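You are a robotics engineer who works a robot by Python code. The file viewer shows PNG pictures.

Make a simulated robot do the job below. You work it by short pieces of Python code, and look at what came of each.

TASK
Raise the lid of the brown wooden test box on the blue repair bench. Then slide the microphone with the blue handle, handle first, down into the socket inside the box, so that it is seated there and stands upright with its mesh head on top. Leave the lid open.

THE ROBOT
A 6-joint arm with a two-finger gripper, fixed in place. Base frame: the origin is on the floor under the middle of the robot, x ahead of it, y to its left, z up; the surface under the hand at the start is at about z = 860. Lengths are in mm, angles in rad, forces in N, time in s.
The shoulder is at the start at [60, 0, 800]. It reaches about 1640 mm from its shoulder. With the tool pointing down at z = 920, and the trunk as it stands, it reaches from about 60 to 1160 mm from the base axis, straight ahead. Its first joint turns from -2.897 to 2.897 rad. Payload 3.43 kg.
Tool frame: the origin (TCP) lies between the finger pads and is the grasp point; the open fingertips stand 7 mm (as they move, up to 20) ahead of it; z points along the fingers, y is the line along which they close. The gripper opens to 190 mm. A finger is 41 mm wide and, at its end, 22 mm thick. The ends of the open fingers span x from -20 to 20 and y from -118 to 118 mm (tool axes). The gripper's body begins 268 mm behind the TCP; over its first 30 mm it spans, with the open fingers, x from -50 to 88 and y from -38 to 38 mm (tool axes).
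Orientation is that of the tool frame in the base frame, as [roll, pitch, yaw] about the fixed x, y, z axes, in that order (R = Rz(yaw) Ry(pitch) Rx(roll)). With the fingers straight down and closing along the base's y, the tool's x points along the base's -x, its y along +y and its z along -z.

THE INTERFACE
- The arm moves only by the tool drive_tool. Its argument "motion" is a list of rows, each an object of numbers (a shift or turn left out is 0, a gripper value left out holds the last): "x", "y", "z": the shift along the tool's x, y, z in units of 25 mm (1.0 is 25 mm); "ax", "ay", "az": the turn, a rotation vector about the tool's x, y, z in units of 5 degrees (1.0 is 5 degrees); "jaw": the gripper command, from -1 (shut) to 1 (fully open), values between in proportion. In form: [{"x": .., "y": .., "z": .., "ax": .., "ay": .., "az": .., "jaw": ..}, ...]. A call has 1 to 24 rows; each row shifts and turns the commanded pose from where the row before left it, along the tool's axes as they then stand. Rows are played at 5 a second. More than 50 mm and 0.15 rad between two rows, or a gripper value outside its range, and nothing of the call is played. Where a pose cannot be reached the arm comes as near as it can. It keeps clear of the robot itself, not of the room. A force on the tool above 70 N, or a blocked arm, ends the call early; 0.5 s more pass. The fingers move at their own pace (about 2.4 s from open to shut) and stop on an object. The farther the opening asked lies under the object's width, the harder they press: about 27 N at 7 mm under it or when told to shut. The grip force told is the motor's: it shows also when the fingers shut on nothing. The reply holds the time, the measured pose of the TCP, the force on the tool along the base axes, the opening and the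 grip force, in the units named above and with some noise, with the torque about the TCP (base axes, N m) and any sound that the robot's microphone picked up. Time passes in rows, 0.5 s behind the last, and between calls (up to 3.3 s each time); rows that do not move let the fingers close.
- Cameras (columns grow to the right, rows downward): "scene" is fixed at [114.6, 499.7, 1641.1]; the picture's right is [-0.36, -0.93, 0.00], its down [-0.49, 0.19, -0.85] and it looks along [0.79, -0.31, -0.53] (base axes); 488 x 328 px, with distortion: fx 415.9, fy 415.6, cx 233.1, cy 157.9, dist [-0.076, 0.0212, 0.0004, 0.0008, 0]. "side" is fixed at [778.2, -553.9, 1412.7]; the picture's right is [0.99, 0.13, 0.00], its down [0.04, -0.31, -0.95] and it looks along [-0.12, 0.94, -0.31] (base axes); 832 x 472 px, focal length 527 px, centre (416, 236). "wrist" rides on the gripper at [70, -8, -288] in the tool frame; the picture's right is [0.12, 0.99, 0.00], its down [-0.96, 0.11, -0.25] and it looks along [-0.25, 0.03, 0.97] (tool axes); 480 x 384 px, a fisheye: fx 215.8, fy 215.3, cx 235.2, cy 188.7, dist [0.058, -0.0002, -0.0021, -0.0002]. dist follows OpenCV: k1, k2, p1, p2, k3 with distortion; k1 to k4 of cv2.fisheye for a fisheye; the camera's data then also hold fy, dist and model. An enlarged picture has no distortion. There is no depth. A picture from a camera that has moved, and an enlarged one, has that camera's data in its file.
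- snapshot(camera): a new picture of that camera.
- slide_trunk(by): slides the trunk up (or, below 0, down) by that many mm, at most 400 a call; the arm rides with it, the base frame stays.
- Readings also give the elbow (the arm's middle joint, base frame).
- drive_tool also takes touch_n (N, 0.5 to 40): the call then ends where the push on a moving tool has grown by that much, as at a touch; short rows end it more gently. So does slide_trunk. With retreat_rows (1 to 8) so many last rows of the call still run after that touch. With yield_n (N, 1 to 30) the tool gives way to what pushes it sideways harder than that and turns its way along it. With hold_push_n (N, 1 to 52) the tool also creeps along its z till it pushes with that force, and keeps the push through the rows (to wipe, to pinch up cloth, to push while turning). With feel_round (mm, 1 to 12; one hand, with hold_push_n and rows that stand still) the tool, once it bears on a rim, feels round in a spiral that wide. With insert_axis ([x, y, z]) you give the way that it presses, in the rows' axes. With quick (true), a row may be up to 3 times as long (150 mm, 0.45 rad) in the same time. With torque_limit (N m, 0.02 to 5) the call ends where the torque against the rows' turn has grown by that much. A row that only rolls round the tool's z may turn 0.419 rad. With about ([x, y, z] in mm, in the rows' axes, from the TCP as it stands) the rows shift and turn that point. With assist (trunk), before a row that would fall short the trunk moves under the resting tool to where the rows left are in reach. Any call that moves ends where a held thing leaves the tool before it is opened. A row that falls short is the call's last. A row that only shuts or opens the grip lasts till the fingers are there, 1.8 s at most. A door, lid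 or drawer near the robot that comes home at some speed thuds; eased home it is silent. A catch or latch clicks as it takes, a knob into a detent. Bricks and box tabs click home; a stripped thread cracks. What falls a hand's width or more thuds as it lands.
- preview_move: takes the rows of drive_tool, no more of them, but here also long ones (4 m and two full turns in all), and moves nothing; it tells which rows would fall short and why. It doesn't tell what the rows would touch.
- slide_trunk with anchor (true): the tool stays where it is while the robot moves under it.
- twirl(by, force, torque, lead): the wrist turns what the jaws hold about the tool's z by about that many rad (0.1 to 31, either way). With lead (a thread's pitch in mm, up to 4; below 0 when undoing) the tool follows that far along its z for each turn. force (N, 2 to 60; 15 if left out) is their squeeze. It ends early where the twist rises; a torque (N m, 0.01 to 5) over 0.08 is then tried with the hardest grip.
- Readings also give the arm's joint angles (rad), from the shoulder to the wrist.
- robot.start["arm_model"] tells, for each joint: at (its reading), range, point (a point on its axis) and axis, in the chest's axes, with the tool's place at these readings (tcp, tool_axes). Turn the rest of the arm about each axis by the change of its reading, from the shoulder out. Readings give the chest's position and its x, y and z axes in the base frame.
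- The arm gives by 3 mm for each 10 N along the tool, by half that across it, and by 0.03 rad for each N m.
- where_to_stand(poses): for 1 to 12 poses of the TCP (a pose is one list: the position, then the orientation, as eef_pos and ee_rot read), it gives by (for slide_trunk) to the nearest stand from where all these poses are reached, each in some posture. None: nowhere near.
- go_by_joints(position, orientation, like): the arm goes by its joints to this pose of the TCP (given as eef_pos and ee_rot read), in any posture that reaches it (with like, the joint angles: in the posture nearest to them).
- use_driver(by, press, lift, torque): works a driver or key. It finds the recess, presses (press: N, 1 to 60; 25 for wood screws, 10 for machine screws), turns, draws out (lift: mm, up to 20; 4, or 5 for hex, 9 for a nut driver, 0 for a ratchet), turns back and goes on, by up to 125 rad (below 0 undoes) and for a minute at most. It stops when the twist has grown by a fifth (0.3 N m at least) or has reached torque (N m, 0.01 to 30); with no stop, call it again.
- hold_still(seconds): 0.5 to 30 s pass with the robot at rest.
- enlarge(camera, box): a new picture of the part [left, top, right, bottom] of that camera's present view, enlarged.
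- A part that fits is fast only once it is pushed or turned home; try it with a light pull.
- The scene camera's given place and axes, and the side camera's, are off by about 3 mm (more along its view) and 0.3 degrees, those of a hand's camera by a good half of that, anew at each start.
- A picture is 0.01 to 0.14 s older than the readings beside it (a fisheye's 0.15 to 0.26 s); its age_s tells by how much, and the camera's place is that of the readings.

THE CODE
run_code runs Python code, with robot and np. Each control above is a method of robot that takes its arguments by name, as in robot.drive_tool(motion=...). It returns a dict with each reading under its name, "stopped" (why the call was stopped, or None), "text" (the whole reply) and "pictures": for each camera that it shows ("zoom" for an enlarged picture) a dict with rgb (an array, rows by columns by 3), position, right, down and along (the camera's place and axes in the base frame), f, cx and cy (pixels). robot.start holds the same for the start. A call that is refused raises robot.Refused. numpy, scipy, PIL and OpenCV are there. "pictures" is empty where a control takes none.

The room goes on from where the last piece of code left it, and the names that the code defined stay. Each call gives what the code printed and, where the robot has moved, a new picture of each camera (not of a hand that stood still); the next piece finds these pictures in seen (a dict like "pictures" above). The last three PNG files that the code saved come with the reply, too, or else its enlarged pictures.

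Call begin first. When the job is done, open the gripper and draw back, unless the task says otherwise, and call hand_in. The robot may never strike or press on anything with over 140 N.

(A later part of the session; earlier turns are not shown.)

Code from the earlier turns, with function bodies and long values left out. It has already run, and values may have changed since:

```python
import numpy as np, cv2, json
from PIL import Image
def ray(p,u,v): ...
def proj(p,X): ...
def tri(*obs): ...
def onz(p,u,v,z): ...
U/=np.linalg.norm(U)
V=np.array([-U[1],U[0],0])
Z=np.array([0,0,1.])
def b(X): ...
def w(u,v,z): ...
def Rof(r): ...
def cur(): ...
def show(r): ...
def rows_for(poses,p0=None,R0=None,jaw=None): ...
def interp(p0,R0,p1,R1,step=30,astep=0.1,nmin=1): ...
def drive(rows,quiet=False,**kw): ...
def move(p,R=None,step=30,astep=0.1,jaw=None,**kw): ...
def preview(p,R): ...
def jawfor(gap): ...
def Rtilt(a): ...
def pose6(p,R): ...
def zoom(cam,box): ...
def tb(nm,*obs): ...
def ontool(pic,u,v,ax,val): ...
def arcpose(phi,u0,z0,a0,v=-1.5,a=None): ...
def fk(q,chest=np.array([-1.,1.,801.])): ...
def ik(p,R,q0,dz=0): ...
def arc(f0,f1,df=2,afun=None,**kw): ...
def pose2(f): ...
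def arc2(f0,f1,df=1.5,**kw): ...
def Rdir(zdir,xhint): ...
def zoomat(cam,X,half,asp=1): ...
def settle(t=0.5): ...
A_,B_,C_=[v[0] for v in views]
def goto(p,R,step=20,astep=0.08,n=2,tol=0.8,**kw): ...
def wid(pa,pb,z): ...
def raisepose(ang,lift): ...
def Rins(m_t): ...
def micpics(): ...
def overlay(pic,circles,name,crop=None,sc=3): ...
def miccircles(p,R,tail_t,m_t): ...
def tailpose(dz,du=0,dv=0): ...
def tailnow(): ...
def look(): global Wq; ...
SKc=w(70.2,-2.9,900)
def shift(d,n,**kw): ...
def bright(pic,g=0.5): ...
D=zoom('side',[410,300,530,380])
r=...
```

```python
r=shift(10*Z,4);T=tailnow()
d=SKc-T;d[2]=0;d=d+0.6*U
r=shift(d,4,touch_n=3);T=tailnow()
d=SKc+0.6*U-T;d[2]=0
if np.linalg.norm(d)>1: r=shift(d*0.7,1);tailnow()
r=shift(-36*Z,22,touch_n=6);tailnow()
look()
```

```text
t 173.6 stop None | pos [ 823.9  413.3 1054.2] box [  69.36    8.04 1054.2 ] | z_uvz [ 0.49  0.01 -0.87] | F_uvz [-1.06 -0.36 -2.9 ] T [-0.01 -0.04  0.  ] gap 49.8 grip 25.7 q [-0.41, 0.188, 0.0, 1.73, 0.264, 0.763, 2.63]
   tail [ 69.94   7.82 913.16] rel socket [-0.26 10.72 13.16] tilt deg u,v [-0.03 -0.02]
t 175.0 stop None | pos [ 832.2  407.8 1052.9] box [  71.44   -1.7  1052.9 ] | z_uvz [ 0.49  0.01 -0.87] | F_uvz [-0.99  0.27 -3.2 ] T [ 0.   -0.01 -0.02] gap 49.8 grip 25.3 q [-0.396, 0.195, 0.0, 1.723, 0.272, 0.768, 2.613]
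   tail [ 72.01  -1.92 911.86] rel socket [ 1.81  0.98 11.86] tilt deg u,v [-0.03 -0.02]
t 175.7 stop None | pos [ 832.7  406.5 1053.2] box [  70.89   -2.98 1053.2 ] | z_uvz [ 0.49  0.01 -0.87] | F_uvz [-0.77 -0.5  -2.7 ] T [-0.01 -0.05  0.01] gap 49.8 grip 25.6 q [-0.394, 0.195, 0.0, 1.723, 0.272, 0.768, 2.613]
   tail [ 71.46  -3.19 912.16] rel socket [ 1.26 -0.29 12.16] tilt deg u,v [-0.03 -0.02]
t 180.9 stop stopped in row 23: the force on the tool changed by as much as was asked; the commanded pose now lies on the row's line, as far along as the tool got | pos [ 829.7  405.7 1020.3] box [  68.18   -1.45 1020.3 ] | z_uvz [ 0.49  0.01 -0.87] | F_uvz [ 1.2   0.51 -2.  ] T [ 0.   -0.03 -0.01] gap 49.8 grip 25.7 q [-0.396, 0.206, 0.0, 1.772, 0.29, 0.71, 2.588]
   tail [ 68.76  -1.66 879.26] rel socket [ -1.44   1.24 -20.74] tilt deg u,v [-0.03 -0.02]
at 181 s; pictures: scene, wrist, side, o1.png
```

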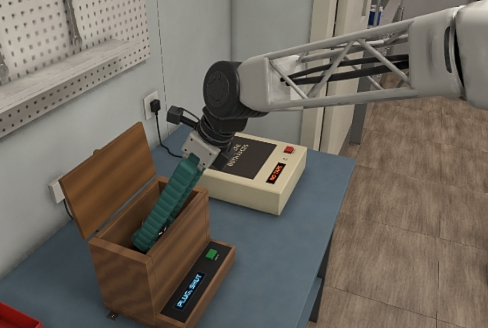

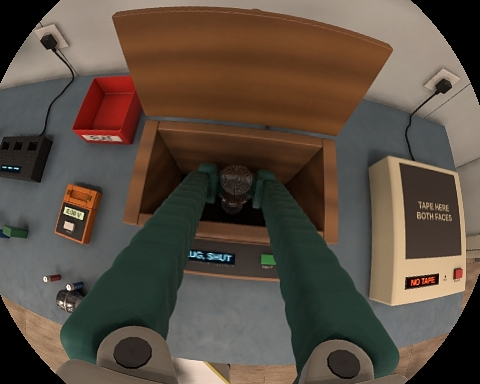

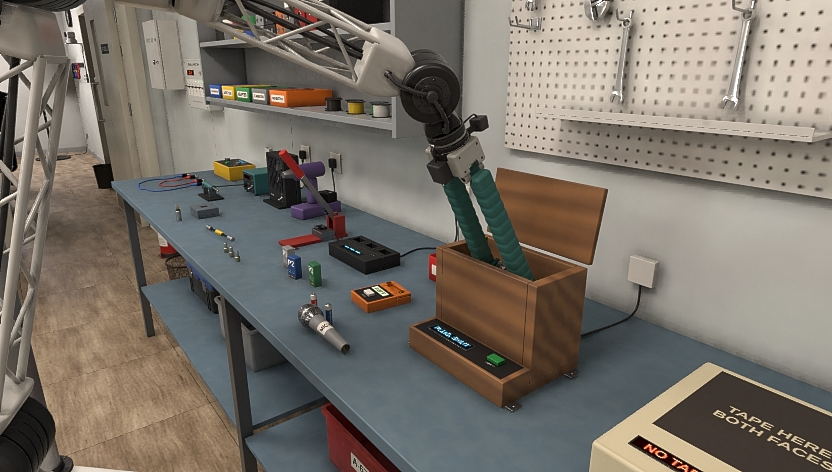

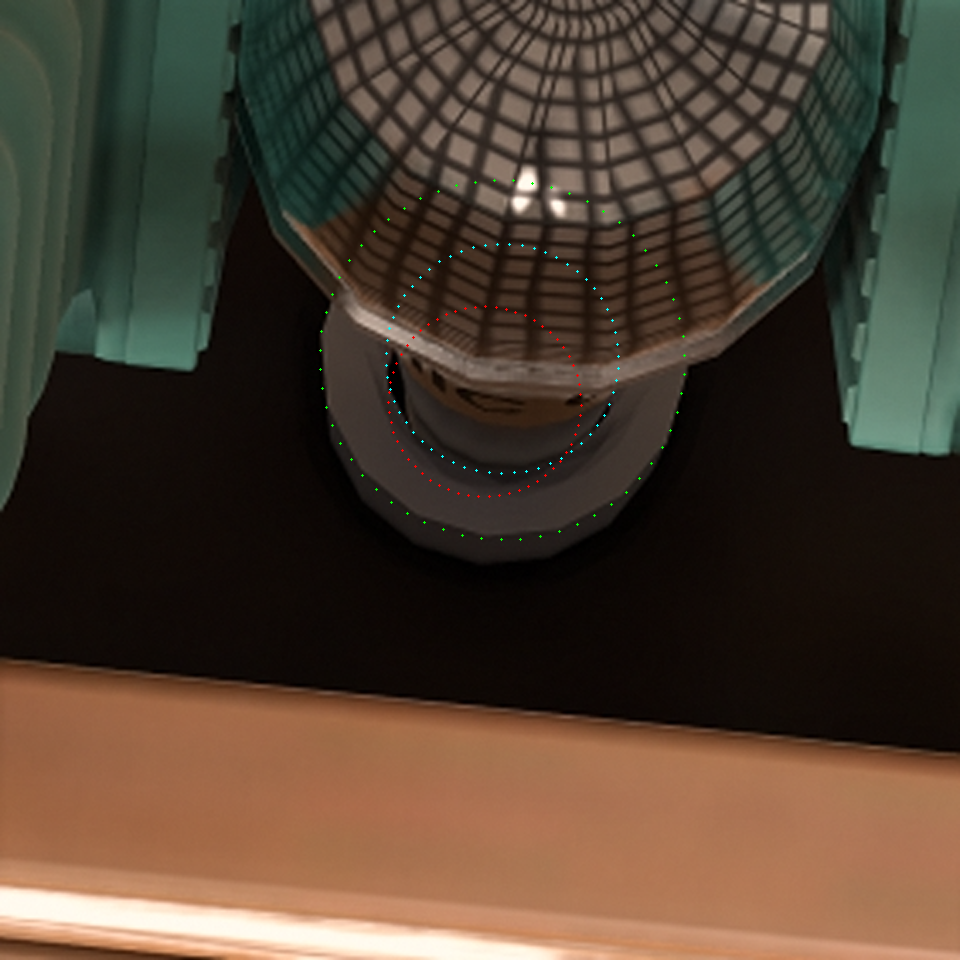

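```python
r=shift(1.3*U-0.8*V,1);tailnow()
for i in range(6):
    r=shift(-1*Z,1)
    if r['ft_force'][2]>7: break
tailnow()
for i in range(5):
    r=shift(1*Z,1)
    if r['ft_force'][2]<1.5: break
tailnow()
for g in (46,50,54,60,70):
    r=drive([dict(jaw=jawfor(g))]+[dict()]*2)
Wq=zoom('wrist',[195,150,275,230])
```

```text
t 181.8 stop None | pos [ 832.1  406.6 1020.9] box [  70.53   -2.48 1020.9 ] | z_uvz [ 0.49  0.01 -0.87] | F_uvz [-0.42 -0.15  1.1 ] T [ 0.   -0.01  0.02] gap 49.8 grip 25.7 q [-0.394, 0.206, 0.0, 1.773, 0.295, 0.705, 2.583]
   tail [ 71.53  -2.58 879.87] rel socket [  1.33   0.32 -20.13] tilt deg u,v [0.15 0.02]
t 182.6 stop None | pos [ 833.2  406.7 1020.7] box [  71.38   -3.18 1020.7 ] | z_uvz [ 0.48  0.01 -0.88] | F_uvz [-0.51  1.2   1.8 ] T [0.1  0.04 0.04] gap 49.8 grip 25.5 q [-0.394, 0.209, 0.0, 1.766, 0.293, 0.714, 2.585]
t 183.3 stop None | pos [ 831.3  405.3 1020.2] box [  69.05   -2.85 1020.2 ] | z_uvz [ 0.49  0.01 -0.87] | F_uvz [0.91 0.5  5.1 ] T [ 0.06 -0.08  0.02] gap 49.8 grip 25.8 q [-0.393, 0.206, 0.0, 1.775, 0.302, 0.703, 2.576]
t 184.0 stop None | pos [ 831.7  405.4 1020.2] box [  69.4    -3.06 1020.2 ] | z_uvz [ 0.49  0.01 -0.87] | F_uvz [-0.29  0.85  7.5 ] T [ 0.09 -0.06  0.02] gap 49.8 grip 26.4 q [-0.393, 0.208, 0.0, 1.772, 0.298, 0.709, 2.58]
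   tail [ 70.54  -2.79 879.17] rel socket [  0.34   0.11 -20.83] tilt deg u,v [0.2  0.17]
t 184.7 stop None | pos [ 831.2  405.5 1020.2] box [  69.11   -2.64 1020.2 ] | z_uvz [ 0.49  0.01 -0.87] | F_uvz [0.  0.  4.9] T [ 0.04 -0.11 -0.01] gap 49.8 grip 25.9 q [-0.394, 0.206, 0.0, 1.775, 0.297, 0.703, 2.581]
t 185.4 stop None | pos [ 832.1  406.7 1019.8] box [  70.6    -2.41 1019.8 ] | z_uvz [ 0.48  0.   -0.88] | F_uvz [-0.99 -0.01  0.5 ] T [0.03 0.05 0.  ] gap 49.8 grip 25.7 q [-0.398, 0.209, 0.0, 1.766, 0.284, 0.712, 2.594]
   tail [ 70.75  -3.12 878.76] rel socket [  0.55  -0.22 -21.24] tilt deg u,v [-0.2  -0.22]
t 186.2 stop None | pos [ 832.1  406.5 1019.8] box [  70.46   -2.56 1019.8 ] | z_uvz [ 0.48  0.   -0.88] | F_uvz [ 0.15 -0.56  0.2 ] T [-0.06  0.01  0.  ] gap 49.8 grip 14.7 q [-0.396, 0.209, 0.0, 1.768, 0.286, 0.712, 2.592]
t 187.3 stop None | pos [ 831.1  406.5 1019.3] box [  69.74   -1.86 1019.3 ] | z_uvz [ 0.48  0.   -0.88] | F_uvz [ 0.29 -0.7  -1.1 ] T [ 0.02  0.01 -0.01] gap 50.3 grip 0.0 q [-0.398, 0.209, 0.0, 1.77, 0.286, 0.709, 2.59]
t 188.1 stop None | pos [ 832.4  406.5 1019. ] box [  70.67   -2.77 1019.  ] | z_uvz [ 0.48  0.   -0.88] | F_uvz [ 0.15 -0.56 -0.5 ] T [-0.01 -0.01 -0.01] gap 54.5 grip 0.0 q [-0.398, 0.209, 0.0, 1.768, 0.286, 0.71, 2.592]
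t 189.3 stop None | pos [ 832.5  406.6 1018.8] box [  70.81   -2.76 1018.8 ] | z_uvz [ 0.48  0.   -0.88] | F_uvz [-0.5   0.07  0.3 ] T [ 0.02  0.01 -0.03] gap 60.3 grip 0.1 q [-0.398, 0.209, 0.0, 1.768, 0.286, 0.71, 2.592]
t 190.5 stop None | pos [ 832.4  407.2 1019. ] box [  71.16   -2.27 1019.  ] | z_uvz [ 0.48  0.   -0.88] | F_uvz [-0.49 -0.92  0.  ] T [ 0.    0.   -0.02] gap 70.3 grip 0.0 q [-0.396, 0.209, 0.0, 1.77, 0.286, 0.71, 2.59]
at 191 s; pictures: scene, wrist, side, 237_zoom.png
```

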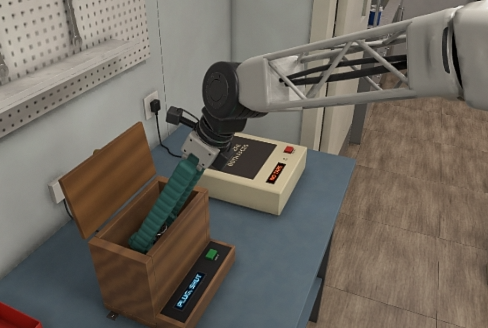

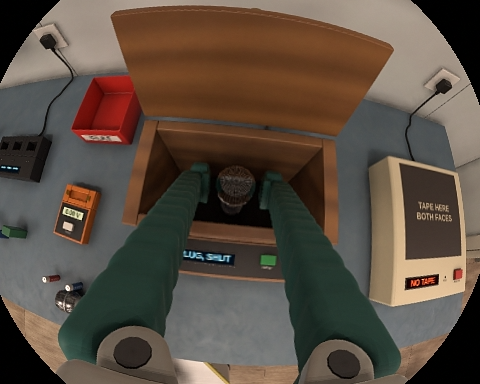

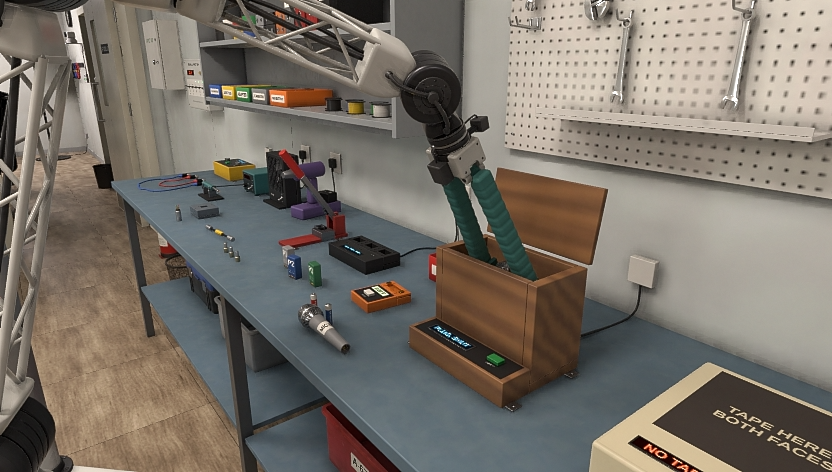

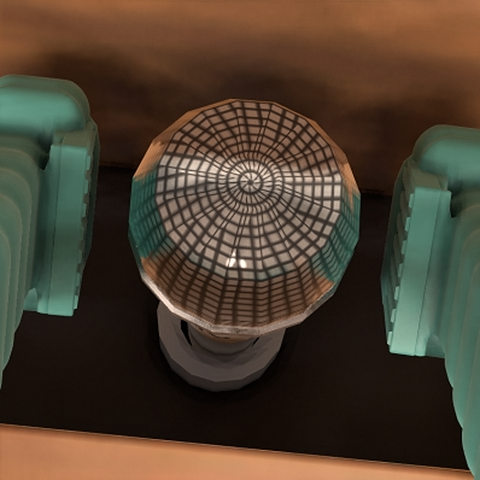

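```python
r=shift(70*Z-15*U,14,touch_n=4)
if not r['stopped']: r=shift(90*Z-40*U,10,touch_n=5)
settle(2)
F1=zoomat('wrist',w(70,-2.5,990),32)
F2=zoom('side',[420,150,630,310]);F3=zoom('scene',[55,110,245,328])
```

```text
t 193.9 stop None | pos [ 820.9  396.7 1087.9] box [  55.6    -1.71 1087.9 ] | z_uvz [ 0.48  0.   -0.88] | F_uvz [ 0.77  0.64 -0.2 ] T [ 0.02 -0.01  0.  ] gap 70.3 grip 0.1 q [-0.387, 0.166, 0.0, 1.688, 0.257, 0.833, 2.627]
t 198.4 stop None | pos [ 793.2  368.2 1177. ] box [  15.87   -2.67 1177.  ] | z_uvz [ 0.48  0.01 -0.88] | F_uvz [-0.79  0.91  0.7 ] T [ 0.   -0.01  0.  ] gap 70.3 grip 0.0 q [-0.363, 0.099, 0.0, 1.597, 0.241, 0.99, 2.646]
t 200.4 stop None | pos [ 793.2  368.2 1177. ] box [  15.87   -2.67 1177.  ] | z_uvz [ 0.48  0.01 -0.88] | F_uvz [-0.63 -0.64 -0.8 ] T [-0.02  0.01  0.  ] gap 70.3 grip 0.1 q [-0.363, 0.099, 0.0, 1.597, 0.241, 0.99, 2.646]
at 200 s; pictures: scene, wrist, side, 243_zoom.png, 244_zoom.png, 245_zoom.png
```

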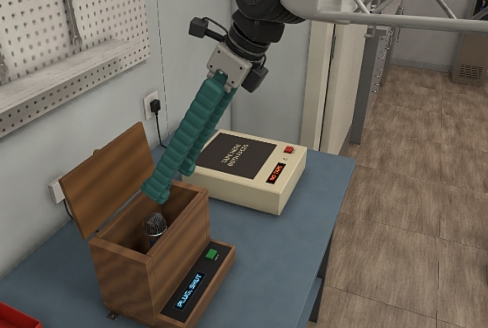

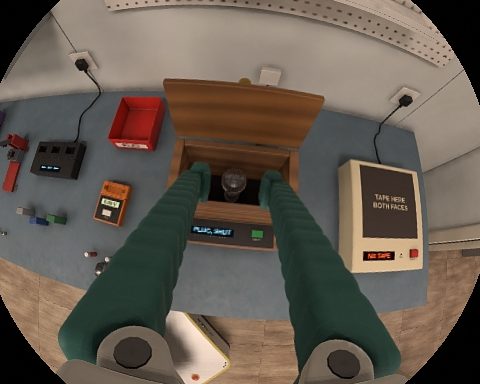

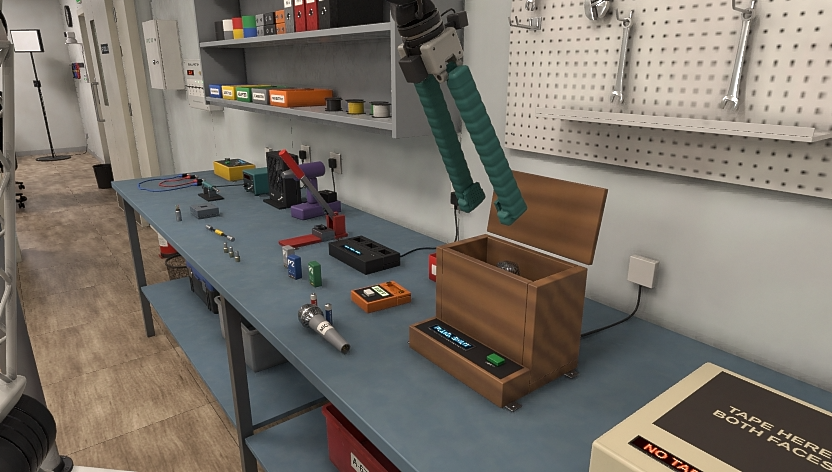

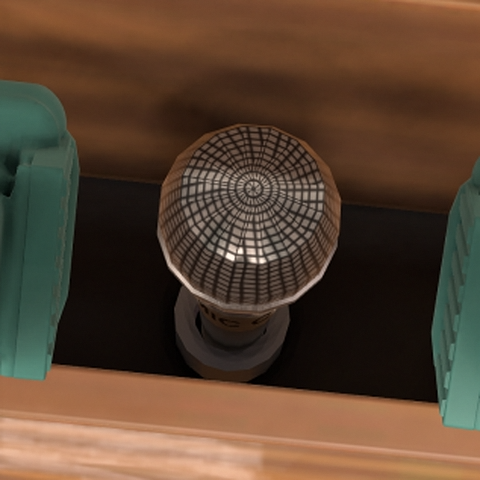

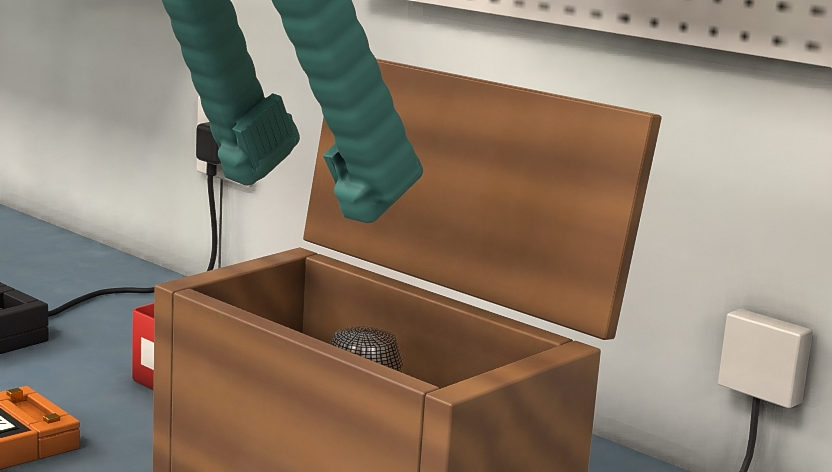

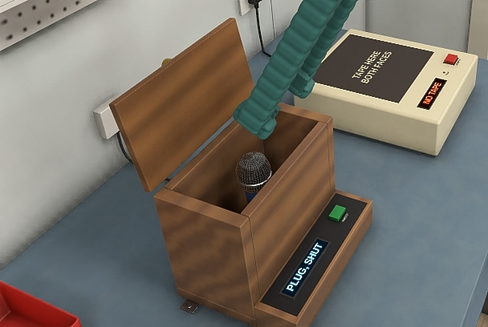

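```python
X=tb('pole',(F1,253,187),(Wq,250,181),(F2,366,331),(F3,253,158))
print('offset from socket',b(X)-b(SKc))
r=move(w(-120,-20,1320),step=15,jaw=1)
settle(3)
F3=zoom('scene',[55,110,300,328]);F2=zoom('side',[270,150,640,460])
print(proj(F2,X),proj(F3,X))
```

```text
pole [ 831.62  404.8  1052.59] box [  68.93   -3.44 1052.59] [1.08 0.75 1.47 1.39]
offset from socket [ -1.27  -0.54 152.59]
t 203.7 stop None | pos [ 710.   258.3 1321.1] box [-120.48  -22.9  1321.1 ] | z_uvz [ 0.49  0.01 -0.87] | F_uvz [-0.21 -0.21  0.4 ] T [ 0.02  0.01 -0.03] gap 189.6 grip 0.2 q [-0.222, -0.042, 0.0, 1.484, 0.281, 1.269, 2.566]
t 206.7 stop None | pos [ 710.   258.5 1321. ] box [-120.34  -22.76 1321.  ] | z_uvz [ 0.49  0.01 -0.87] | F_uvz [-0.15  0.85 -0.2 ] T [ 0.01  0.01 -0.01] gap 189.6 grip 0.0 q [-0.223, -0.042, 0.0, 1.484, 0.279, 1.271, 2.567]
[496.03 171.76] [211.89 157.11]
at 207 s; pictures: scene, wrist, side, 249_zoom.png, 250_zoom.png
```

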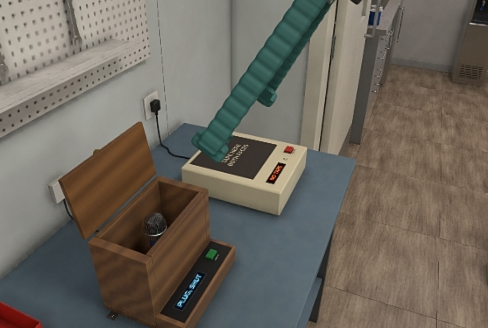

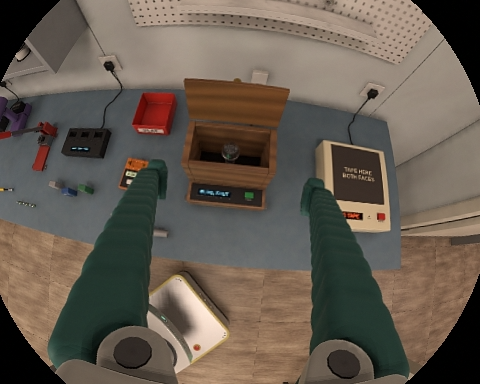

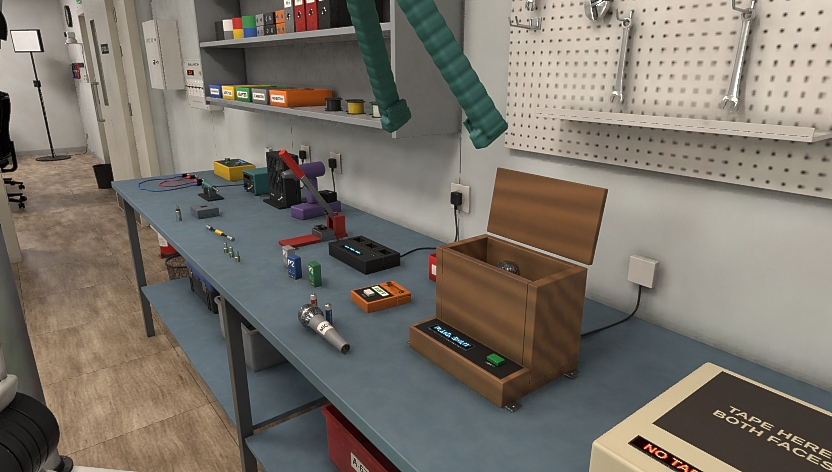

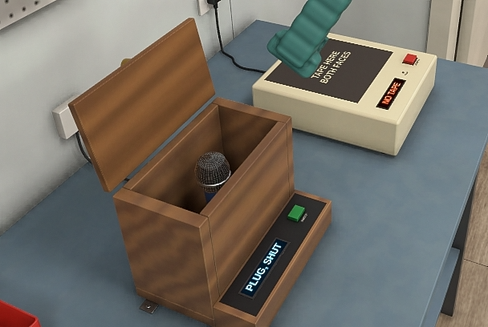

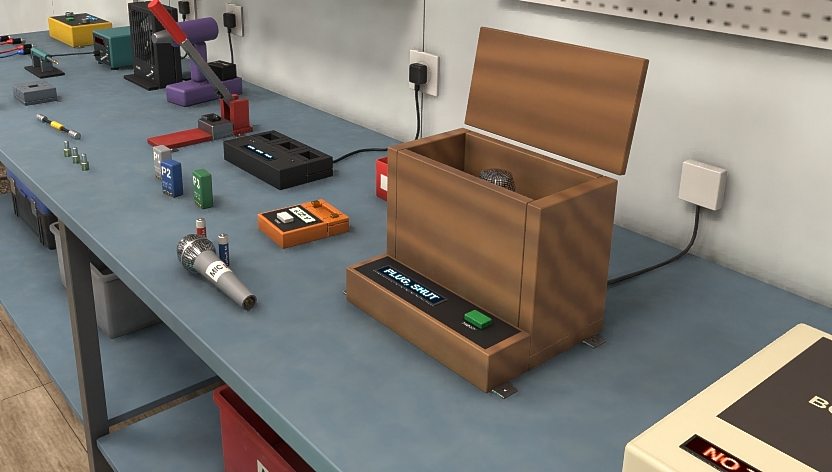

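Request:
hand_in()

```text
Handed in.
```

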